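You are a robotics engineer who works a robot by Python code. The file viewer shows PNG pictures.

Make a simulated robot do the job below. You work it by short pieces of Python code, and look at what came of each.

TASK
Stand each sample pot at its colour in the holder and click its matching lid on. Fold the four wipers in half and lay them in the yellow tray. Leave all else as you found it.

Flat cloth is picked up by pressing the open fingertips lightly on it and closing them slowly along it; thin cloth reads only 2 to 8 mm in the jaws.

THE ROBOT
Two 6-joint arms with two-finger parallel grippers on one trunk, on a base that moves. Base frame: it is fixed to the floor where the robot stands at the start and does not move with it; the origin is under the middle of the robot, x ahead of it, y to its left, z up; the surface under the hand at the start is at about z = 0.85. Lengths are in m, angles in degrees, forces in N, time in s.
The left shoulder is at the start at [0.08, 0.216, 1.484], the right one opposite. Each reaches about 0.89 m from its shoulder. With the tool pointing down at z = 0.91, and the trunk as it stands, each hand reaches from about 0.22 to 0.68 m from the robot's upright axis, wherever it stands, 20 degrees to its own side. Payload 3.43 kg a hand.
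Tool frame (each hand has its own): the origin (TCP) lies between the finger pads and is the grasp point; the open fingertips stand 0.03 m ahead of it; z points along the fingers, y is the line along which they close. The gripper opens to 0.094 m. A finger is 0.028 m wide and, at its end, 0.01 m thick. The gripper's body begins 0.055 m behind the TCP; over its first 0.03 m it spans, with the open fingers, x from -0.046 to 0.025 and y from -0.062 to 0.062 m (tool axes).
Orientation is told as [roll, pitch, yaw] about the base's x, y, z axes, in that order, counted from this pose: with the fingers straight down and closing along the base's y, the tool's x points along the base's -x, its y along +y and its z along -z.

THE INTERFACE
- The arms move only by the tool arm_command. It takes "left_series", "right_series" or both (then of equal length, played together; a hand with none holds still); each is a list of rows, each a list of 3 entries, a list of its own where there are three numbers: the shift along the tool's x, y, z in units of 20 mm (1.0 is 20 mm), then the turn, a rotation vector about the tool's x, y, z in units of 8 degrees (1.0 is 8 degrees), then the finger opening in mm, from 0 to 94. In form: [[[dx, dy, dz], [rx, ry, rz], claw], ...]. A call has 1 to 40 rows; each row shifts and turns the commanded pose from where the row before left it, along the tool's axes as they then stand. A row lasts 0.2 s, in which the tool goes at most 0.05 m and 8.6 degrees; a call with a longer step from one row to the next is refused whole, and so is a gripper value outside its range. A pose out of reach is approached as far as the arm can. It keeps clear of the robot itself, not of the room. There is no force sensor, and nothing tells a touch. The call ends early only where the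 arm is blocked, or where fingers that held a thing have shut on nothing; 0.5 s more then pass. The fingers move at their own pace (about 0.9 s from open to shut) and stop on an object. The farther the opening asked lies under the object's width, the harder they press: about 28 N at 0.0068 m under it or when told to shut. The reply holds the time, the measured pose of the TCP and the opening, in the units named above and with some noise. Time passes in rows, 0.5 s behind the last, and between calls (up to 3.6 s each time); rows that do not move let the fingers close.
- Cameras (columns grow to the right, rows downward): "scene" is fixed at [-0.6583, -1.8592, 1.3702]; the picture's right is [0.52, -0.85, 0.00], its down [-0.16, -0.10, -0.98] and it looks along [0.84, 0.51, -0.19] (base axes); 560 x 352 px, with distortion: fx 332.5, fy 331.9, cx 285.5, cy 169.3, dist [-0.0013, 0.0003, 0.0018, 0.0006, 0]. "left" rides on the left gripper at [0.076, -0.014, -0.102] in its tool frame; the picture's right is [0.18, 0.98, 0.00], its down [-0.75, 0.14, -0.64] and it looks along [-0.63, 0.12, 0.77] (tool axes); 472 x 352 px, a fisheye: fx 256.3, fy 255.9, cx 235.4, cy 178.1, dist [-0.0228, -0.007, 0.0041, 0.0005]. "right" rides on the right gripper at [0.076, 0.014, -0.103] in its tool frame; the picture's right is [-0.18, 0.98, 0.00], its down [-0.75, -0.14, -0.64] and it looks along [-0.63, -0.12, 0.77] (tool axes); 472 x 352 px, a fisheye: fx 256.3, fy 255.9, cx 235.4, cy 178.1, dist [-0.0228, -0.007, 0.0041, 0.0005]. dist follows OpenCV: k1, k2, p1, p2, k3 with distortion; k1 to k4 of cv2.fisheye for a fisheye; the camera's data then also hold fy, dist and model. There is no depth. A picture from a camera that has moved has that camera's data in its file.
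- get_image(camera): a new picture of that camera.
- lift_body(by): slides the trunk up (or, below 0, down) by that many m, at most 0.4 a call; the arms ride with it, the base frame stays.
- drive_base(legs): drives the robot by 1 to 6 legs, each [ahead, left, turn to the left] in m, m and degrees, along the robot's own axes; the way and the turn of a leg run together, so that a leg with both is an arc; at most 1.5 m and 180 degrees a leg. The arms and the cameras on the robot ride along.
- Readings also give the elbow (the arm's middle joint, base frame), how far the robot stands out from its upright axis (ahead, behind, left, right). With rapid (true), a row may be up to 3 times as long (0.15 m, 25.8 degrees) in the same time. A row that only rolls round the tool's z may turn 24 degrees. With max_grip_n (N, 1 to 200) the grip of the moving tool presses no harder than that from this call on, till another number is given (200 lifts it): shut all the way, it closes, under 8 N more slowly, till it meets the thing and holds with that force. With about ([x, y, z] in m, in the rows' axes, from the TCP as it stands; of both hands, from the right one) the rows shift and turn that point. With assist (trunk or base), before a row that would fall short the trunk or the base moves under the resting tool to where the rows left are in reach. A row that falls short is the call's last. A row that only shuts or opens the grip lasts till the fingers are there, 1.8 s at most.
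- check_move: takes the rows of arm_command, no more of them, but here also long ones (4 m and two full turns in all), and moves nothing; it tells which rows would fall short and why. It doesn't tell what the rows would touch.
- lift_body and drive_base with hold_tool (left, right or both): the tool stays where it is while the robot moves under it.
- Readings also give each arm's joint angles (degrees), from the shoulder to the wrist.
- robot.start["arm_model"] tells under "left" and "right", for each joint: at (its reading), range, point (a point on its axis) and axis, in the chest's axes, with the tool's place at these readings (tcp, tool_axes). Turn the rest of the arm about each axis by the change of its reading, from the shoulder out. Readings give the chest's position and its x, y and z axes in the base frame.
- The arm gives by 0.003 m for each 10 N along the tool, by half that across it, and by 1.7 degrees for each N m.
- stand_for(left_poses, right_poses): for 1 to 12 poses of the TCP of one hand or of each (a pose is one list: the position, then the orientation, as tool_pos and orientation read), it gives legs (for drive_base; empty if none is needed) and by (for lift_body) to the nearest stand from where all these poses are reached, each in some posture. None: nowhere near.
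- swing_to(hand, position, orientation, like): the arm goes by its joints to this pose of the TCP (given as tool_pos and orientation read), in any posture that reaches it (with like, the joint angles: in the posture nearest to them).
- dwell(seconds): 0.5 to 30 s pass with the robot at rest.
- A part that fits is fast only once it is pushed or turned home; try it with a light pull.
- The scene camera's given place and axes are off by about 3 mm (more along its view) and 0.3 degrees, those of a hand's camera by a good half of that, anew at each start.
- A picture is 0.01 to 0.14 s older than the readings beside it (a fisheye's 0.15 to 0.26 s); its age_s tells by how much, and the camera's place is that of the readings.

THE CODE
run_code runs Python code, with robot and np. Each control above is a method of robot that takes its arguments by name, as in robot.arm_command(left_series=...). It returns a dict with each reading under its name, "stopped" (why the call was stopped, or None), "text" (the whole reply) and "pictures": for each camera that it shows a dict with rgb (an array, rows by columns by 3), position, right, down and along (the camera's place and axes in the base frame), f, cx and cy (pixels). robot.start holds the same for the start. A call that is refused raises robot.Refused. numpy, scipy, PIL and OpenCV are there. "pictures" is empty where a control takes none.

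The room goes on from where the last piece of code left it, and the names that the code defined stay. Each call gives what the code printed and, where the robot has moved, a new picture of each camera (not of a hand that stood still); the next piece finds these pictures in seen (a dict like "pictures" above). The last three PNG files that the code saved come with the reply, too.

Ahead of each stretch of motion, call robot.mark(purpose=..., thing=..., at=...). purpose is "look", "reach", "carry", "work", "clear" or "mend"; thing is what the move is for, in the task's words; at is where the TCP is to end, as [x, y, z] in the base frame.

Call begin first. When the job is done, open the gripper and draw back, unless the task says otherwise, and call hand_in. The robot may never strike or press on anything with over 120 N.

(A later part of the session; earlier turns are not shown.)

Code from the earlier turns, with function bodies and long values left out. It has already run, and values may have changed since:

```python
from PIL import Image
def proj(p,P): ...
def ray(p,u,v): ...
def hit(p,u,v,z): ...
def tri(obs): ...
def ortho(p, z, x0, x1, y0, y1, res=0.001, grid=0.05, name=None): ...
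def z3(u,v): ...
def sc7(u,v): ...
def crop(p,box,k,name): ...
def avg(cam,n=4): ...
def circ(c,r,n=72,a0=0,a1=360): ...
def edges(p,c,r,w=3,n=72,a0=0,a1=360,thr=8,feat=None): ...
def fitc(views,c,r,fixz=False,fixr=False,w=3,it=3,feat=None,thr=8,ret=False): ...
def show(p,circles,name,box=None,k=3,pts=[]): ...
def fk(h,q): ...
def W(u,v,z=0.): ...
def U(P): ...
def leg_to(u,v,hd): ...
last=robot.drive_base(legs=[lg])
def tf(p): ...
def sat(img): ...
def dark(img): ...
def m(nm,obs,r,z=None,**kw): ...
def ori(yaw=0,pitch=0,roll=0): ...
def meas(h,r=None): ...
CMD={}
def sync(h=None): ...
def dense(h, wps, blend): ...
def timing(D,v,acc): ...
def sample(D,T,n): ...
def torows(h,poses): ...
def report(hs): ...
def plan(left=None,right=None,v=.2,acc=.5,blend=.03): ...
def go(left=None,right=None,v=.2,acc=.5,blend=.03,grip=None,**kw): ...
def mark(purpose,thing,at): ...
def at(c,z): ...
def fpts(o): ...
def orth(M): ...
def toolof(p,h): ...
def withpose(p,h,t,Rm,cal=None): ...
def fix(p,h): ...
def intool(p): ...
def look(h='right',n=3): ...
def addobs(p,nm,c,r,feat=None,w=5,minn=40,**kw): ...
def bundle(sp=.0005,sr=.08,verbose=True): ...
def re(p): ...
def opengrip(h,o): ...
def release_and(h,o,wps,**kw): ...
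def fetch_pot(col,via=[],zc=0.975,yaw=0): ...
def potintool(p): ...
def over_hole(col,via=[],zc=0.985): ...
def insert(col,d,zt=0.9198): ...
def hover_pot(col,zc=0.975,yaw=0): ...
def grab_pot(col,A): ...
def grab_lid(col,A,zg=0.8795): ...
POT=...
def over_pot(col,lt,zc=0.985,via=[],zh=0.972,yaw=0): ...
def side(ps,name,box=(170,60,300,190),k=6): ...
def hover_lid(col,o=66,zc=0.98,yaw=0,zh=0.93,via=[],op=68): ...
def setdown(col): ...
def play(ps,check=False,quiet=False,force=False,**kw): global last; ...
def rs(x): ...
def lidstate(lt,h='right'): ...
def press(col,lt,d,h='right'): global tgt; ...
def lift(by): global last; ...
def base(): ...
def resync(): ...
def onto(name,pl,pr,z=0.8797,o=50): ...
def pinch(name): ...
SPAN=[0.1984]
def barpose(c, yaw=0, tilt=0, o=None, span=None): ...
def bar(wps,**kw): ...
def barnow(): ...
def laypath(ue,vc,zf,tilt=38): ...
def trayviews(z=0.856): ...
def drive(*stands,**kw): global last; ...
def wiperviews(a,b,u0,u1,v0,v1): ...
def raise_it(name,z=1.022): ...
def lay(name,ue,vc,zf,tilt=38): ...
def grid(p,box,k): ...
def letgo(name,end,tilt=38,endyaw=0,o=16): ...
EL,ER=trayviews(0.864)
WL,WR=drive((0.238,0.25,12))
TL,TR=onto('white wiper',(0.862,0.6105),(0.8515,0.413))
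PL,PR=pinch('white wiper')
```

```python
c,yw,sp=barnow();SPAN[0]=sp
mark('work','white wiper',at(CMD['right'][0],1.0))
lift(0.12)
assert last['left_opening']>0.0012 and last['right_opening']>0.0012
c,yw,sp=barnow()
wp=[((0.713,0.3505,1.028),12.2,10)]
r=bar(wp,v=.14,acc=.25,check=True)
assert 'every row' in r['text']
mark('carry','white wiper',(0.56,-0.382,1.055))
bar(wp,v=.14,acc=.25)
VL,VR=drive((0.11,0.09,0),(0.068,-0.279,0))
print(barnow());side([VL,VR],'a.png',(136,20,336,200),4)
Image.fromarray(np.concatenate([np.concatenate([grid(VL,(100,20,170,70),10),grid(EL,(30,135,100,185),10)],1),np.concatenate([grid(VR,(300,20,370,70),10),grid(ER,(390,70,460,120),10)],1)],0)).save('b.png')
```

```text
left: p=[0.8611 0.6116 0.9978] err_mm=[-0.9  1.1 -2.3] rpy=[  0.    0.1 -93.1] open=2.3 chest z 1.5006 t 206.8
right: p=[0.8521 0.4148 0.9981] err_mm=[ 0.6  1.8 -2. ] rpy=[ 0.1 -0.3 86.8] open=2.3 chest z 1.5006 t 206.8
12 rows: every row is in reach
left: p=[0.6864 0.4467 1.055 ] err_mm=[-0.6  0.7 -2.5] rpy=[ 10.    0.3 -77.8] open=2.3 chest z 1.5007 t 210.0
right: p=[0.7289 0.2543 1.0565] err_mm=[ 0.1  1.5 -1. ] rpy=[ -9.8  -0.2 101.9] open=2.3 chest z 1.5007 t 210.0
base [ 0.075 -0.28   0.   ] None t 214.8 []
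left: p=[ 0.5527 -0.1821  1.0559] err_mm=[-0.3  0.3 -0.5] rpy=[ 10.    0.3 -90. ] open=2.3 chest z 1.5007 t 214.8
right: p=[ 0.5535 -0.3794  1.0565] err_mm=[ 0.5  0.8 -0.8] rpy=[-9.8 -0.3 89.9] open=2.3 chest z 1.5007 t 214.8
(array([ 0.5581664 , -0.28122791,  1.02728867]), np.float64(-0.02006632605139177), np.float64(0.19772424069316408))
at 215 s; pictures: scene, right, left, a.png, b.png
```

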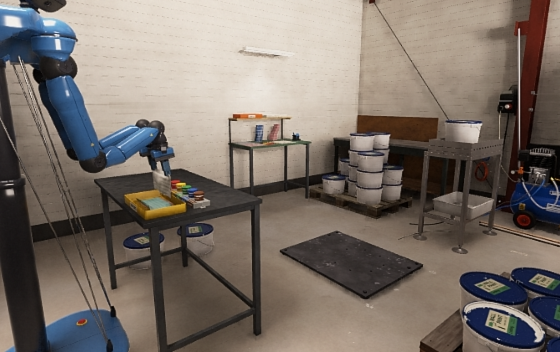

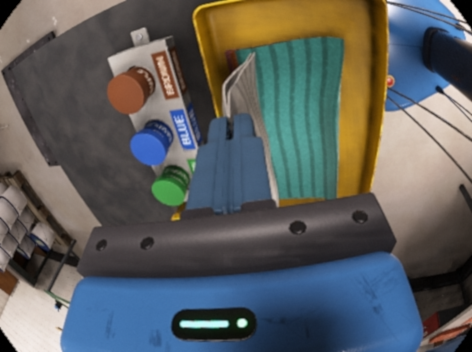

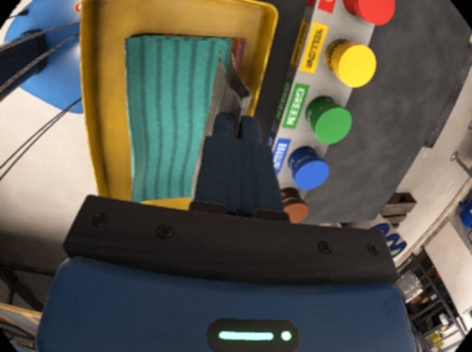

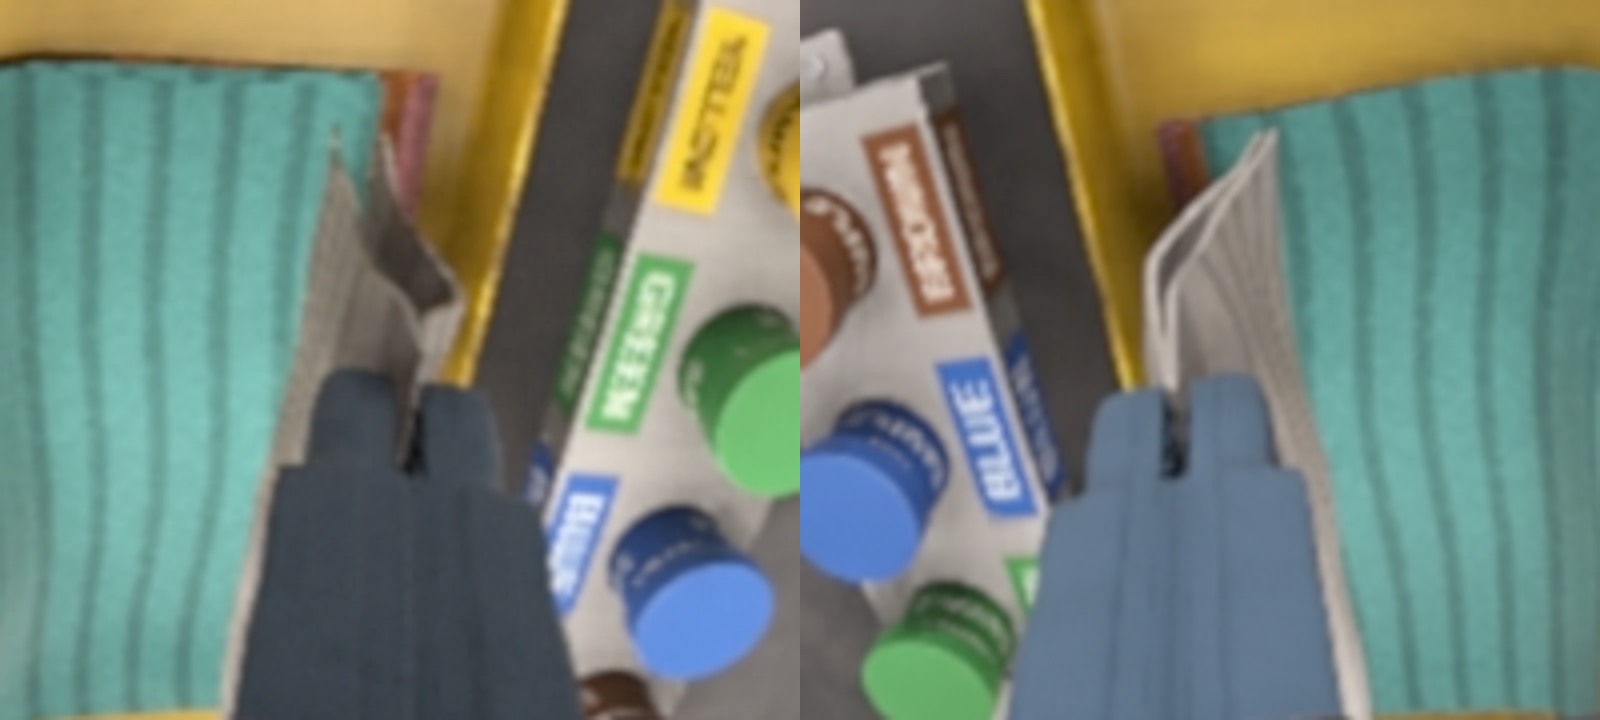

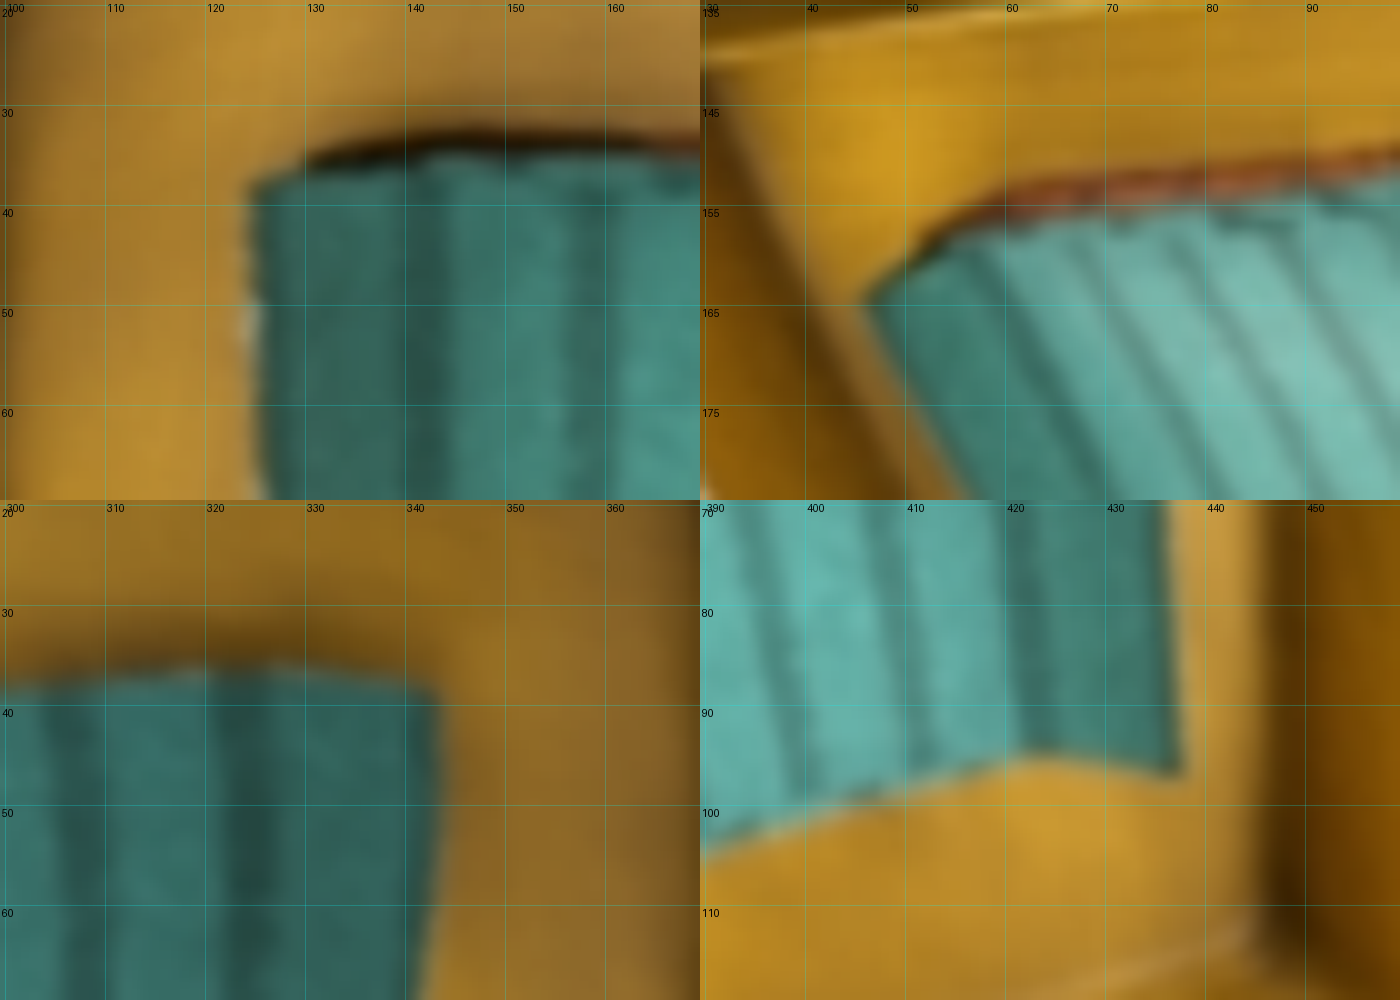

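```python
print('teal fold corner',tri([(VL,124.5,38),(EL,45.8,164),(ER,437.5,97)]))
print('stripe1',tri([(VL,141.5,36),(EL,56,158),(ER,423,95)]));print('stripe2',tri([(VL,158.5,37),(EL,66,157.5),(ER,412,97.5)]))
lay('white wiper',0.586,-0.2805,0.864,tilt=45)
```

```text
teal fold corner (array([ 0.46331189, -0.15482951,  0.87665592]), [array([ 1.1, -0.9]), array([ 0.2, -0. ]), array([ 0.9, -0.5])])
stripe1 (array([ 0.47926208, -0.154663  ,  0.86340116]), [array([ 0.6, -1. ]), array([1., 0.]), array([ 1.5, -0.2])])
stripe2 (array([ 0.49882584, -0.15566888,  0.86258205]), [array([ 1. , -0.9]), array([0.6, 0. ]), array([ 1.3, -0.5])])
left: p=[ 0.4611 -0.1798  0.9005] err_mm=[-0.6  1.8 -0.7] rpy=[ 44.9  -0.1 -89.9] open=2.3 chest z 1.5007 t 218.6
right: p=[ 0.462  -0.3772  0.9004] err_mm=[ 0.2  2.2 -0.8] rpy=[-44.8   0.1  90. ] open=2.3 chest z 1.5007 t 218.6
left cam-derived minus cmd [-0.31  1.2  -0.21] [ 44.9   -0.18 -89.94]
right cam-derived minus cmd [-0.39  1.27 -0.13] [-44.79   0.14  90.1 ]
at 219 s; pictures: scene, right, left, b.png
```

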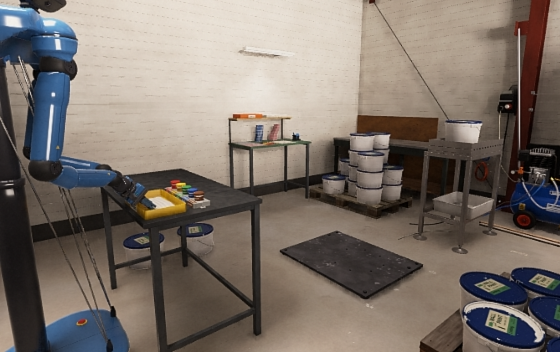

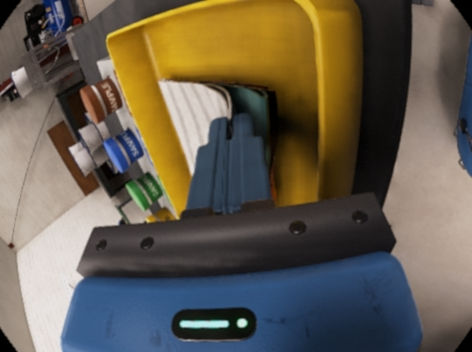

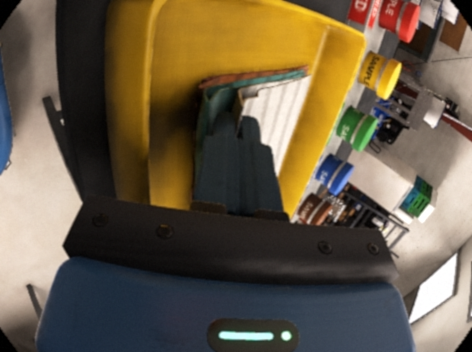

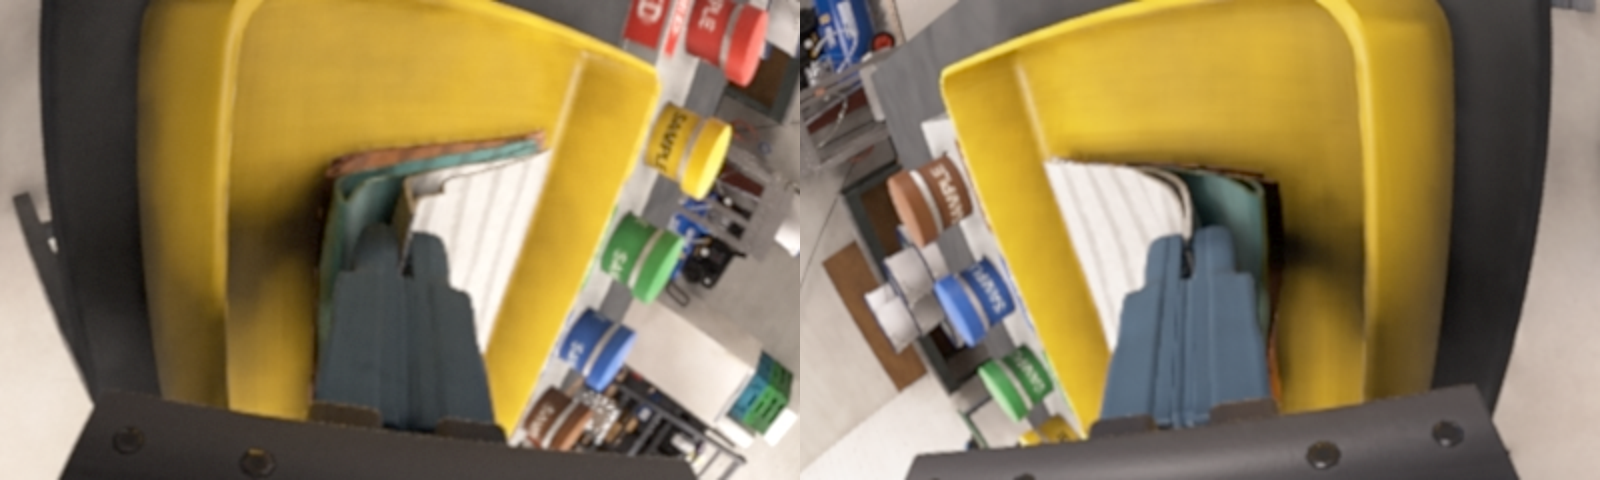

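```python
c,yw,sp=barnow();tilt=45;back=np.array([-np.sin(np.radians(tilt)),0,np.cos(np.radians(tilt))])
wp=[(c+back*0.045,yw,tilt,16),((0.46,c[1],0.935),0,22,16),((0.485,c[1],0.945),0,0,16)]
r=bar(wp,v=.15,acc=.2,blend=.02,check=True);assert 'every row' in r['text']
mark('clear','white wiper',barpose(*wp[-1])['right'][0])
play({h:opengrip(h,16) for h in CMD},quiet=True)
bar(wp,v=.15,acc=.2,blend=.02)
FL,FR=trayviews(0.866)
side([FL,FR],'c.png',(86,0,386,170),3)
```

```text
11 rows: every row is in reach
left: p=[ 0.4847 -0.1796  0.9747] err_mm=[-0.3  2.  -0.3] rpy=[  0.    0.  -90.2] open=16.5 chest z 1.5007 t 223.6
right: p=[ 0.4858 -0.3776  0.9745] err_mm=[ 0.8  1.8 -0.5] rpy=[ 0.  -0.1 90. ] open=16.5 chest z 1.5007 t 223.6
left cam-derived minus cmd [0.12 1.31 0.14] [ -0.    -0.1  -90.16]
right cam-derived minus cmd [0.16 0.79 0.08] [-0.   -0.13 90.06]
at 224 s; pictures: scene, right, left, a.png, b.png, c.png
```

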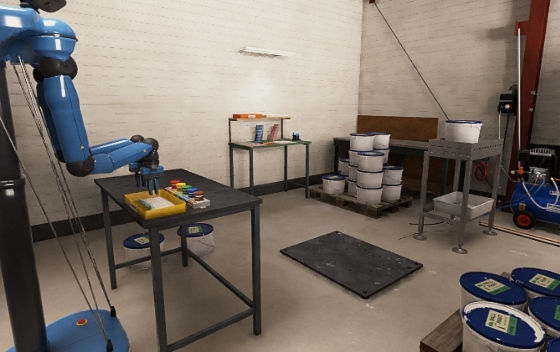

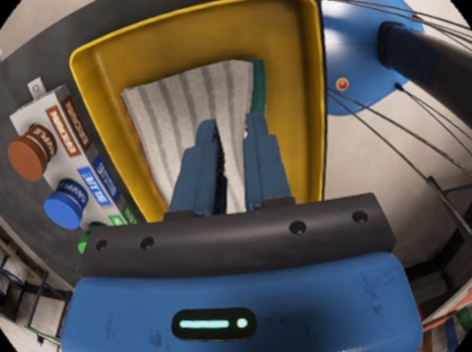

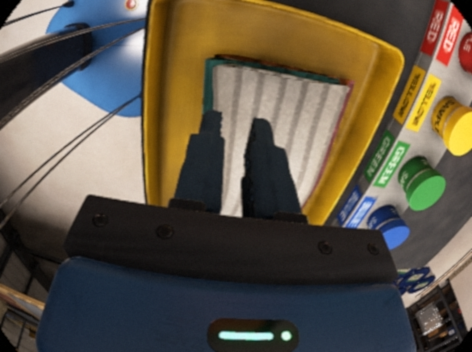

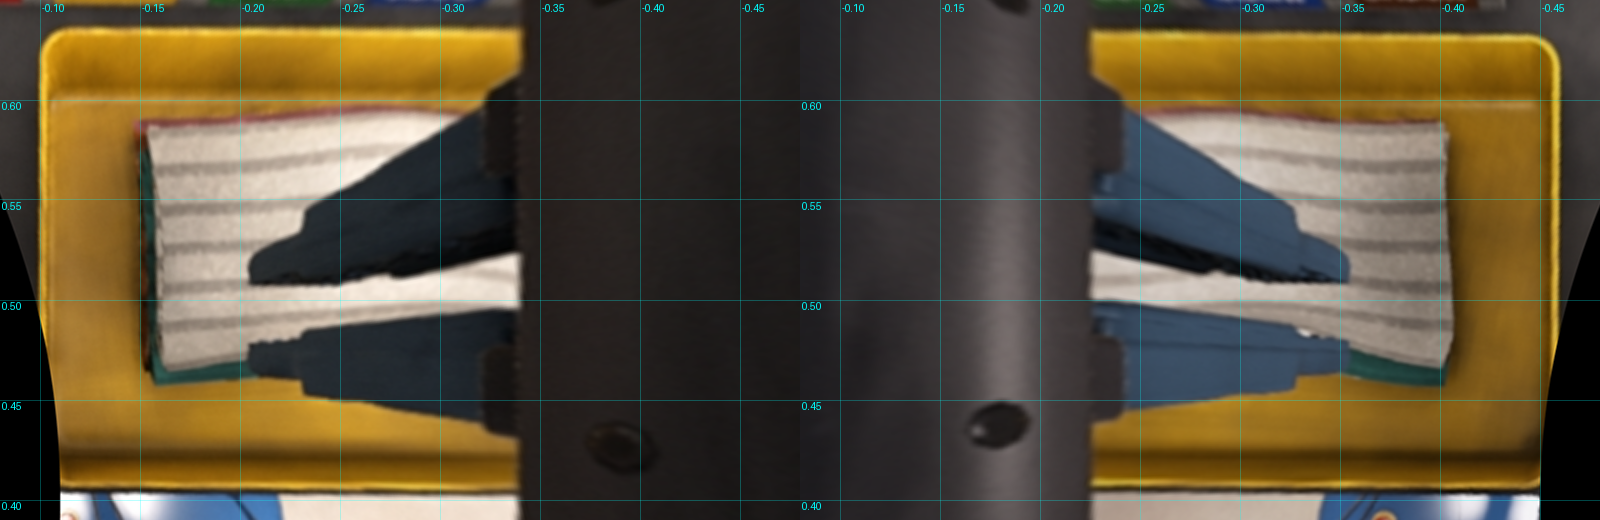

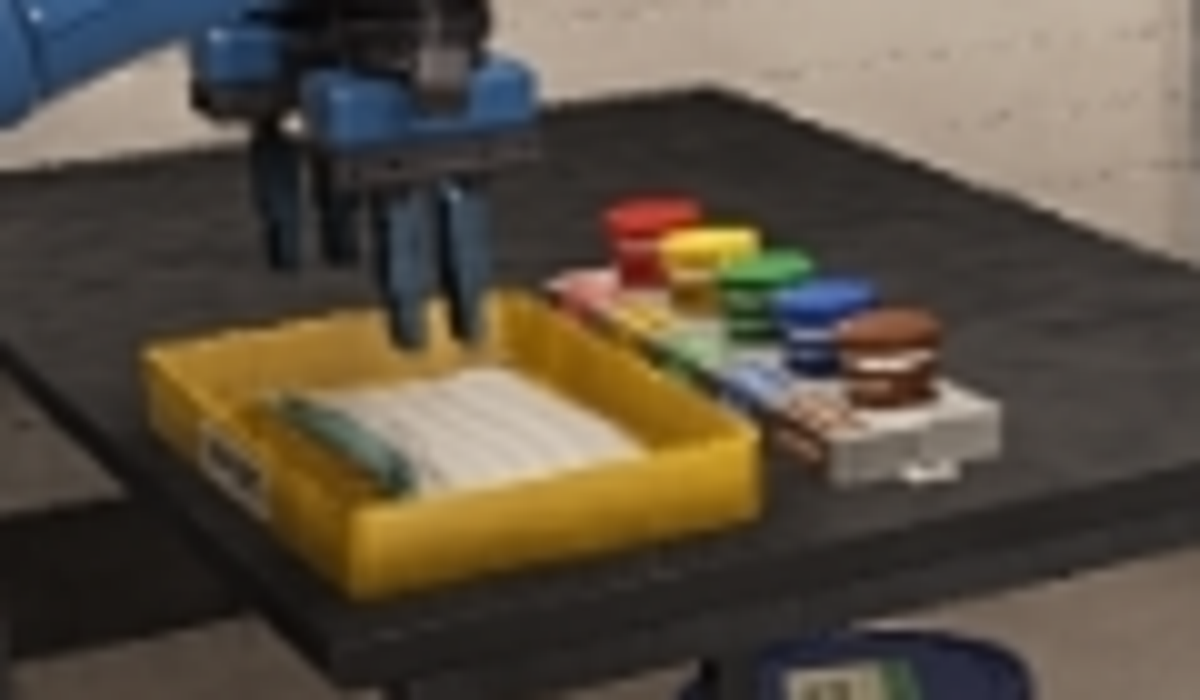

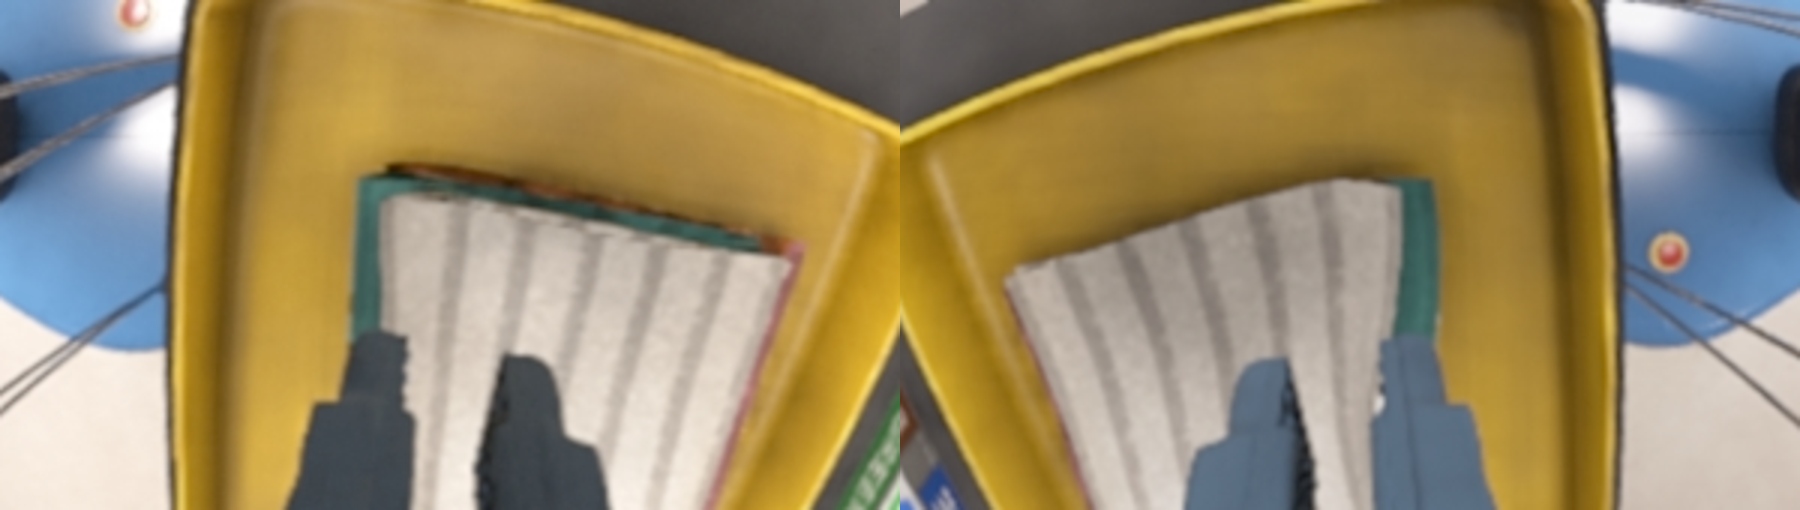

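```python
c,yw,sp=barnow()
mark('work','folded wipers',barpose((0.484,c[1],0.865))['right'][0])
bar([((0.486,c[1],0.89),0,0,16),((0.484,c[1],0.865),0,0,16)],v=.07,acc=.15,blend=.01)
QL,QR=look('left'),look('right');side([QL,QR],'c.png',(86,20,386,190),3)
```

```text
left: p=[ 0.4842 -0.18    0.8943] err_mm=[ 0.2  1.6 -0.7] rpy=[  0.1   0.1 -90.2] open=16.5 chest z 1.5007 t 226.4
right: p=[ 0.4847 -0.3776  0.8949] err_mm=[ 0.7  1.8 -0.1] rpy=[-0.1 -0.1 90. ] open=15.5 chest z 1.5007 t 226.4
left cam-derived minus cmd [ 0.68  0.85 -0.1 ] [ 9.000e-02 -6.000e-02 -9.014e+01]
right cam-derived minus cmd [0.31 0.69 0.73] [-6.000e-02 -9.000e-02  9.006e+01]
at 226 s; pictures: scene, right, left, c.png
```

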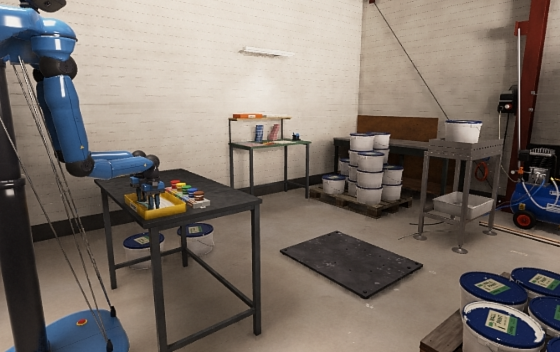

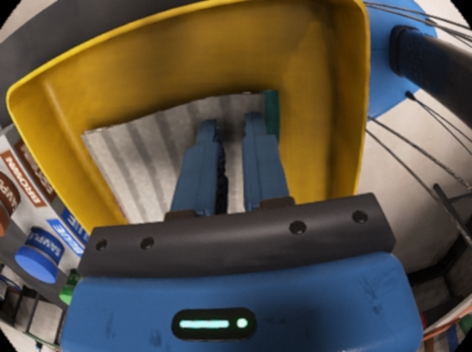

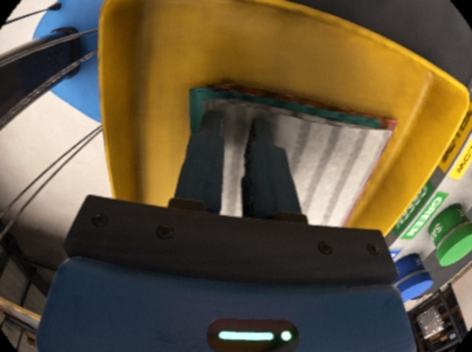

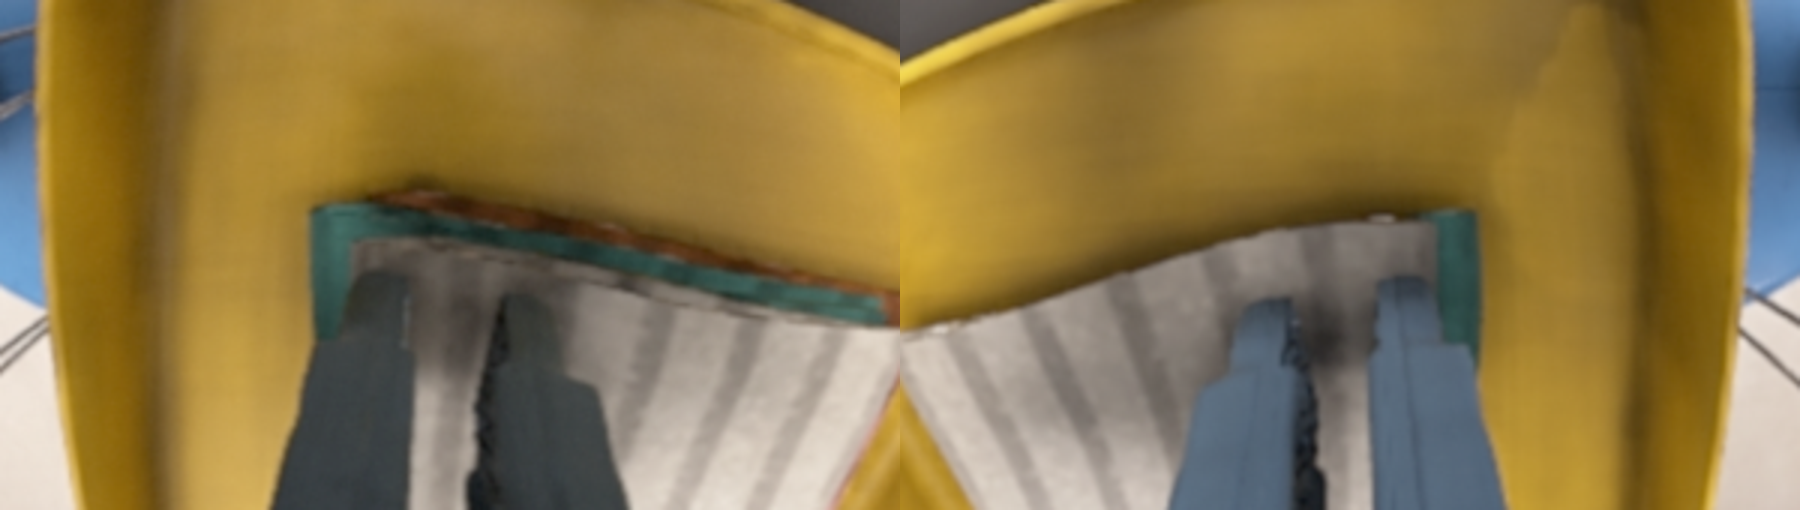

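```python
c,yw,sp=barnow()
wp=[((0.484,c[1],0.91),0,0,16),((0.505,c[1],1.005),0,0,94)]
mark('clear','wipers in the yellow tray',barpose(*wp[-1])['right'][0])
bar(wp,v=.13,acc=.25,blend=.02)
ZL_,ZR_=trayviews(0.866)
for k in POT:
    for nm,p in(('L',ZL_),('R',ZR_)):
        uv=proj(p,at(POT[k],0.9135))
        if 10<uv[0]<462 and 15<uv[1]<175:
            try: print(k,nm,fitc([p],at(POT[k],0.9135),0.0265,fixz=True,w=4)[2])
            except Exception as e: print(k,nm,e)
side([ZL_,ZR_],'c.png',(0,0,472,240),2)
```

```text
left: p=[ 0.5052 -0.1803  1.0339] err_mm=[ 0.2  1.4 -1.1] rpy=[  0.3   0.1 -90.2] open=94.1 chest z 1.5007 t 228.4
right: p=[ 0.5056 -0.3777  1.0347] err_mm=[ 0.6  1.7 -0.3] rpy=[-0.3  0.  90. ] open=93.7 chest z 1.5007 t 228.4
left cam-derived minus cmd [ 0.54  0.74 -0.65] [ 2.400e-01 -7.000e-02 -9.015e+01]
right cam-derived minus cmd [0.17 0.51 0.37] [-0.26 -0.   90.06]
red L c=[ 0.718  -0.0573  0.9135] d=0.0545 n=69 med=0.18 in=0.91
yellow L c=[ 0.7189 -0.1402  0.9135] d=0.0545 n=70 med=0.16 in=0.94
green L c=[ 0.7173 -0.2239  0.9135] d=0.0543 n=71 med=0.20 in=0.85
brown R c=[ 0.7153 -0.3835  0.9135] d=0.0540 n=68 med=0.23 in=0.90
at 228 s; pictures: scene, right, left, a.png, b.png, c.png
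```

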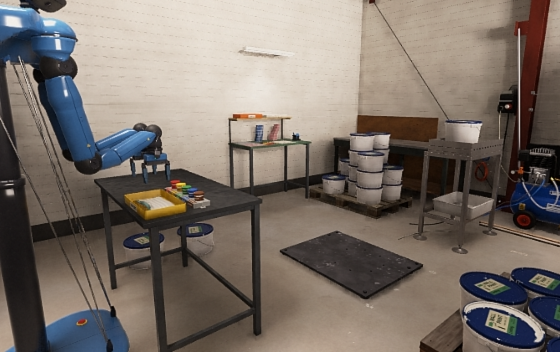

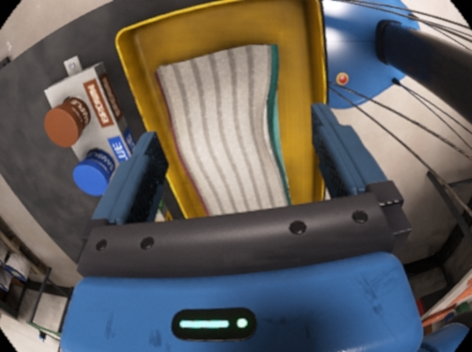

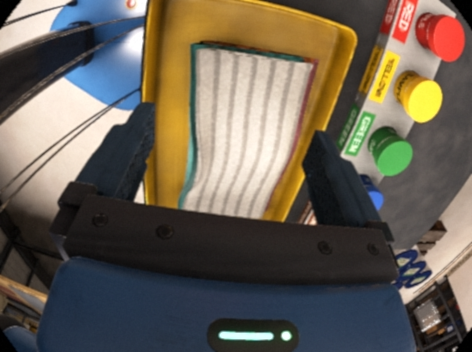

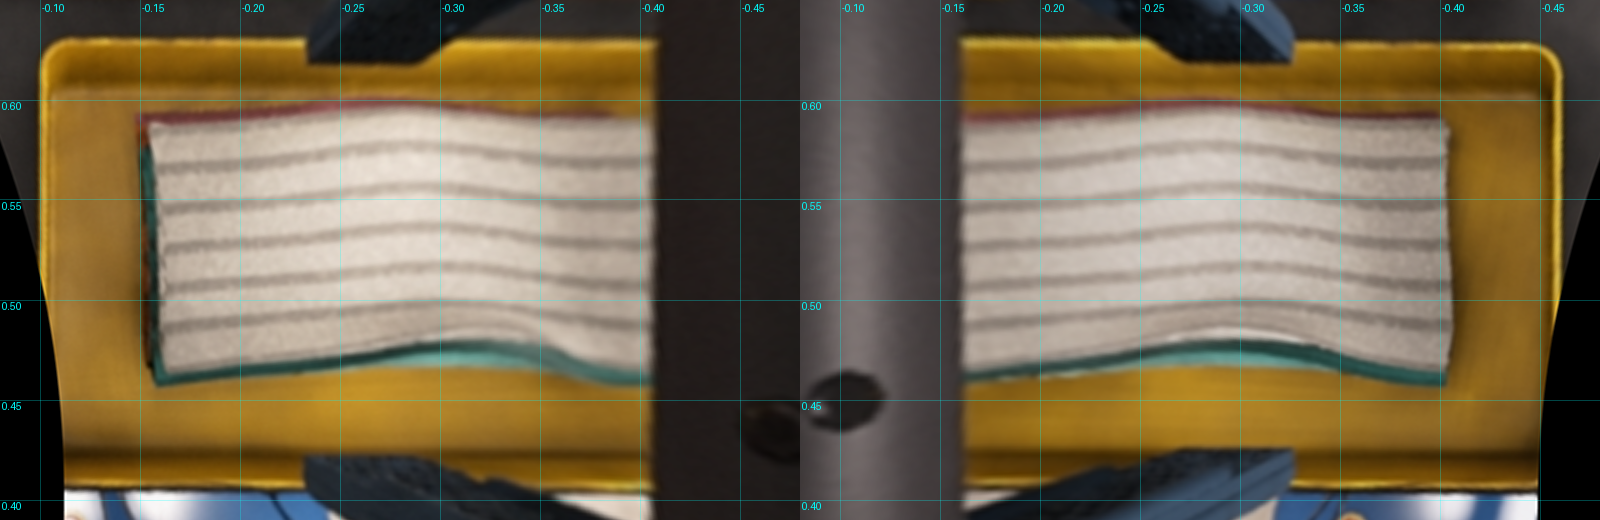

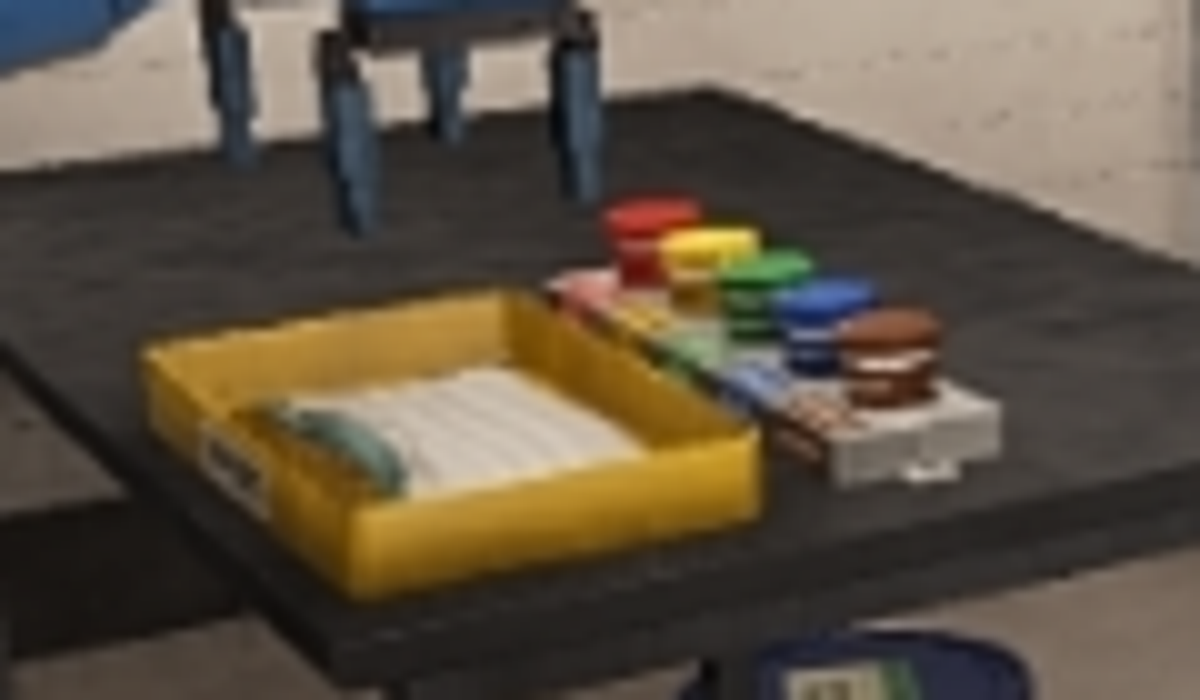

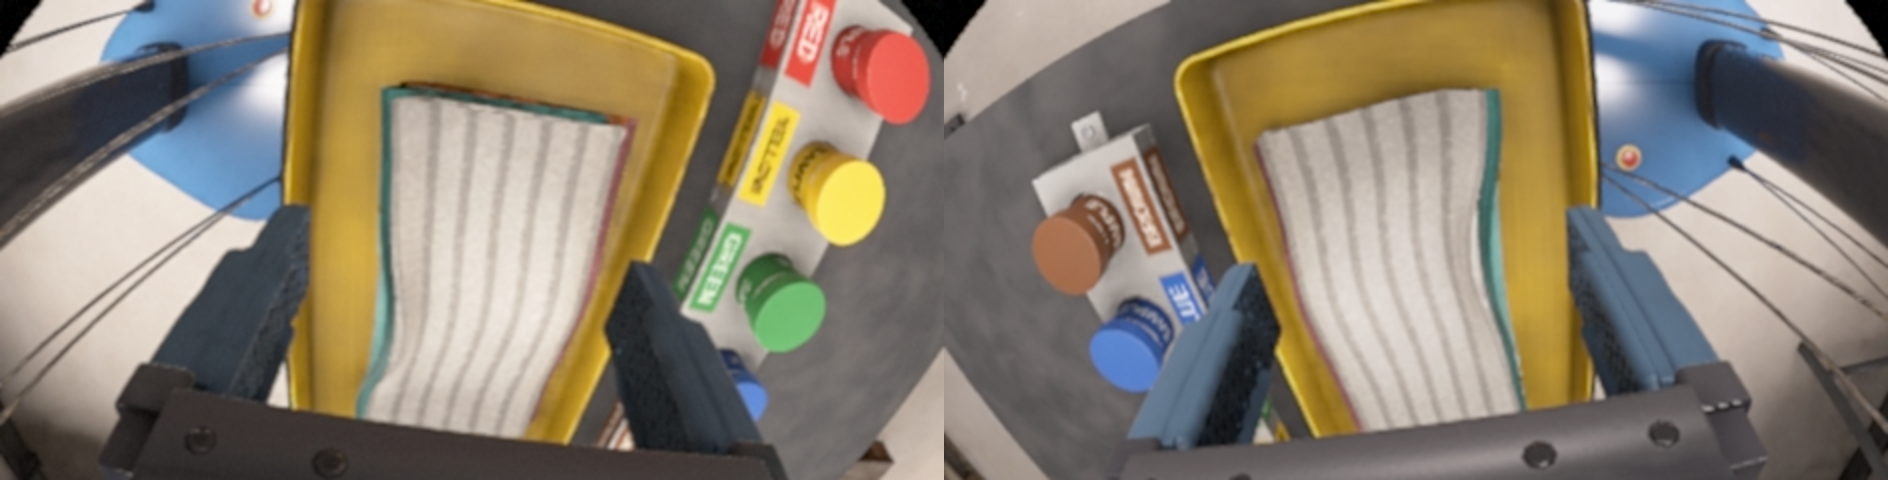

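Request:
hand_in()

```text
Handed in.
```

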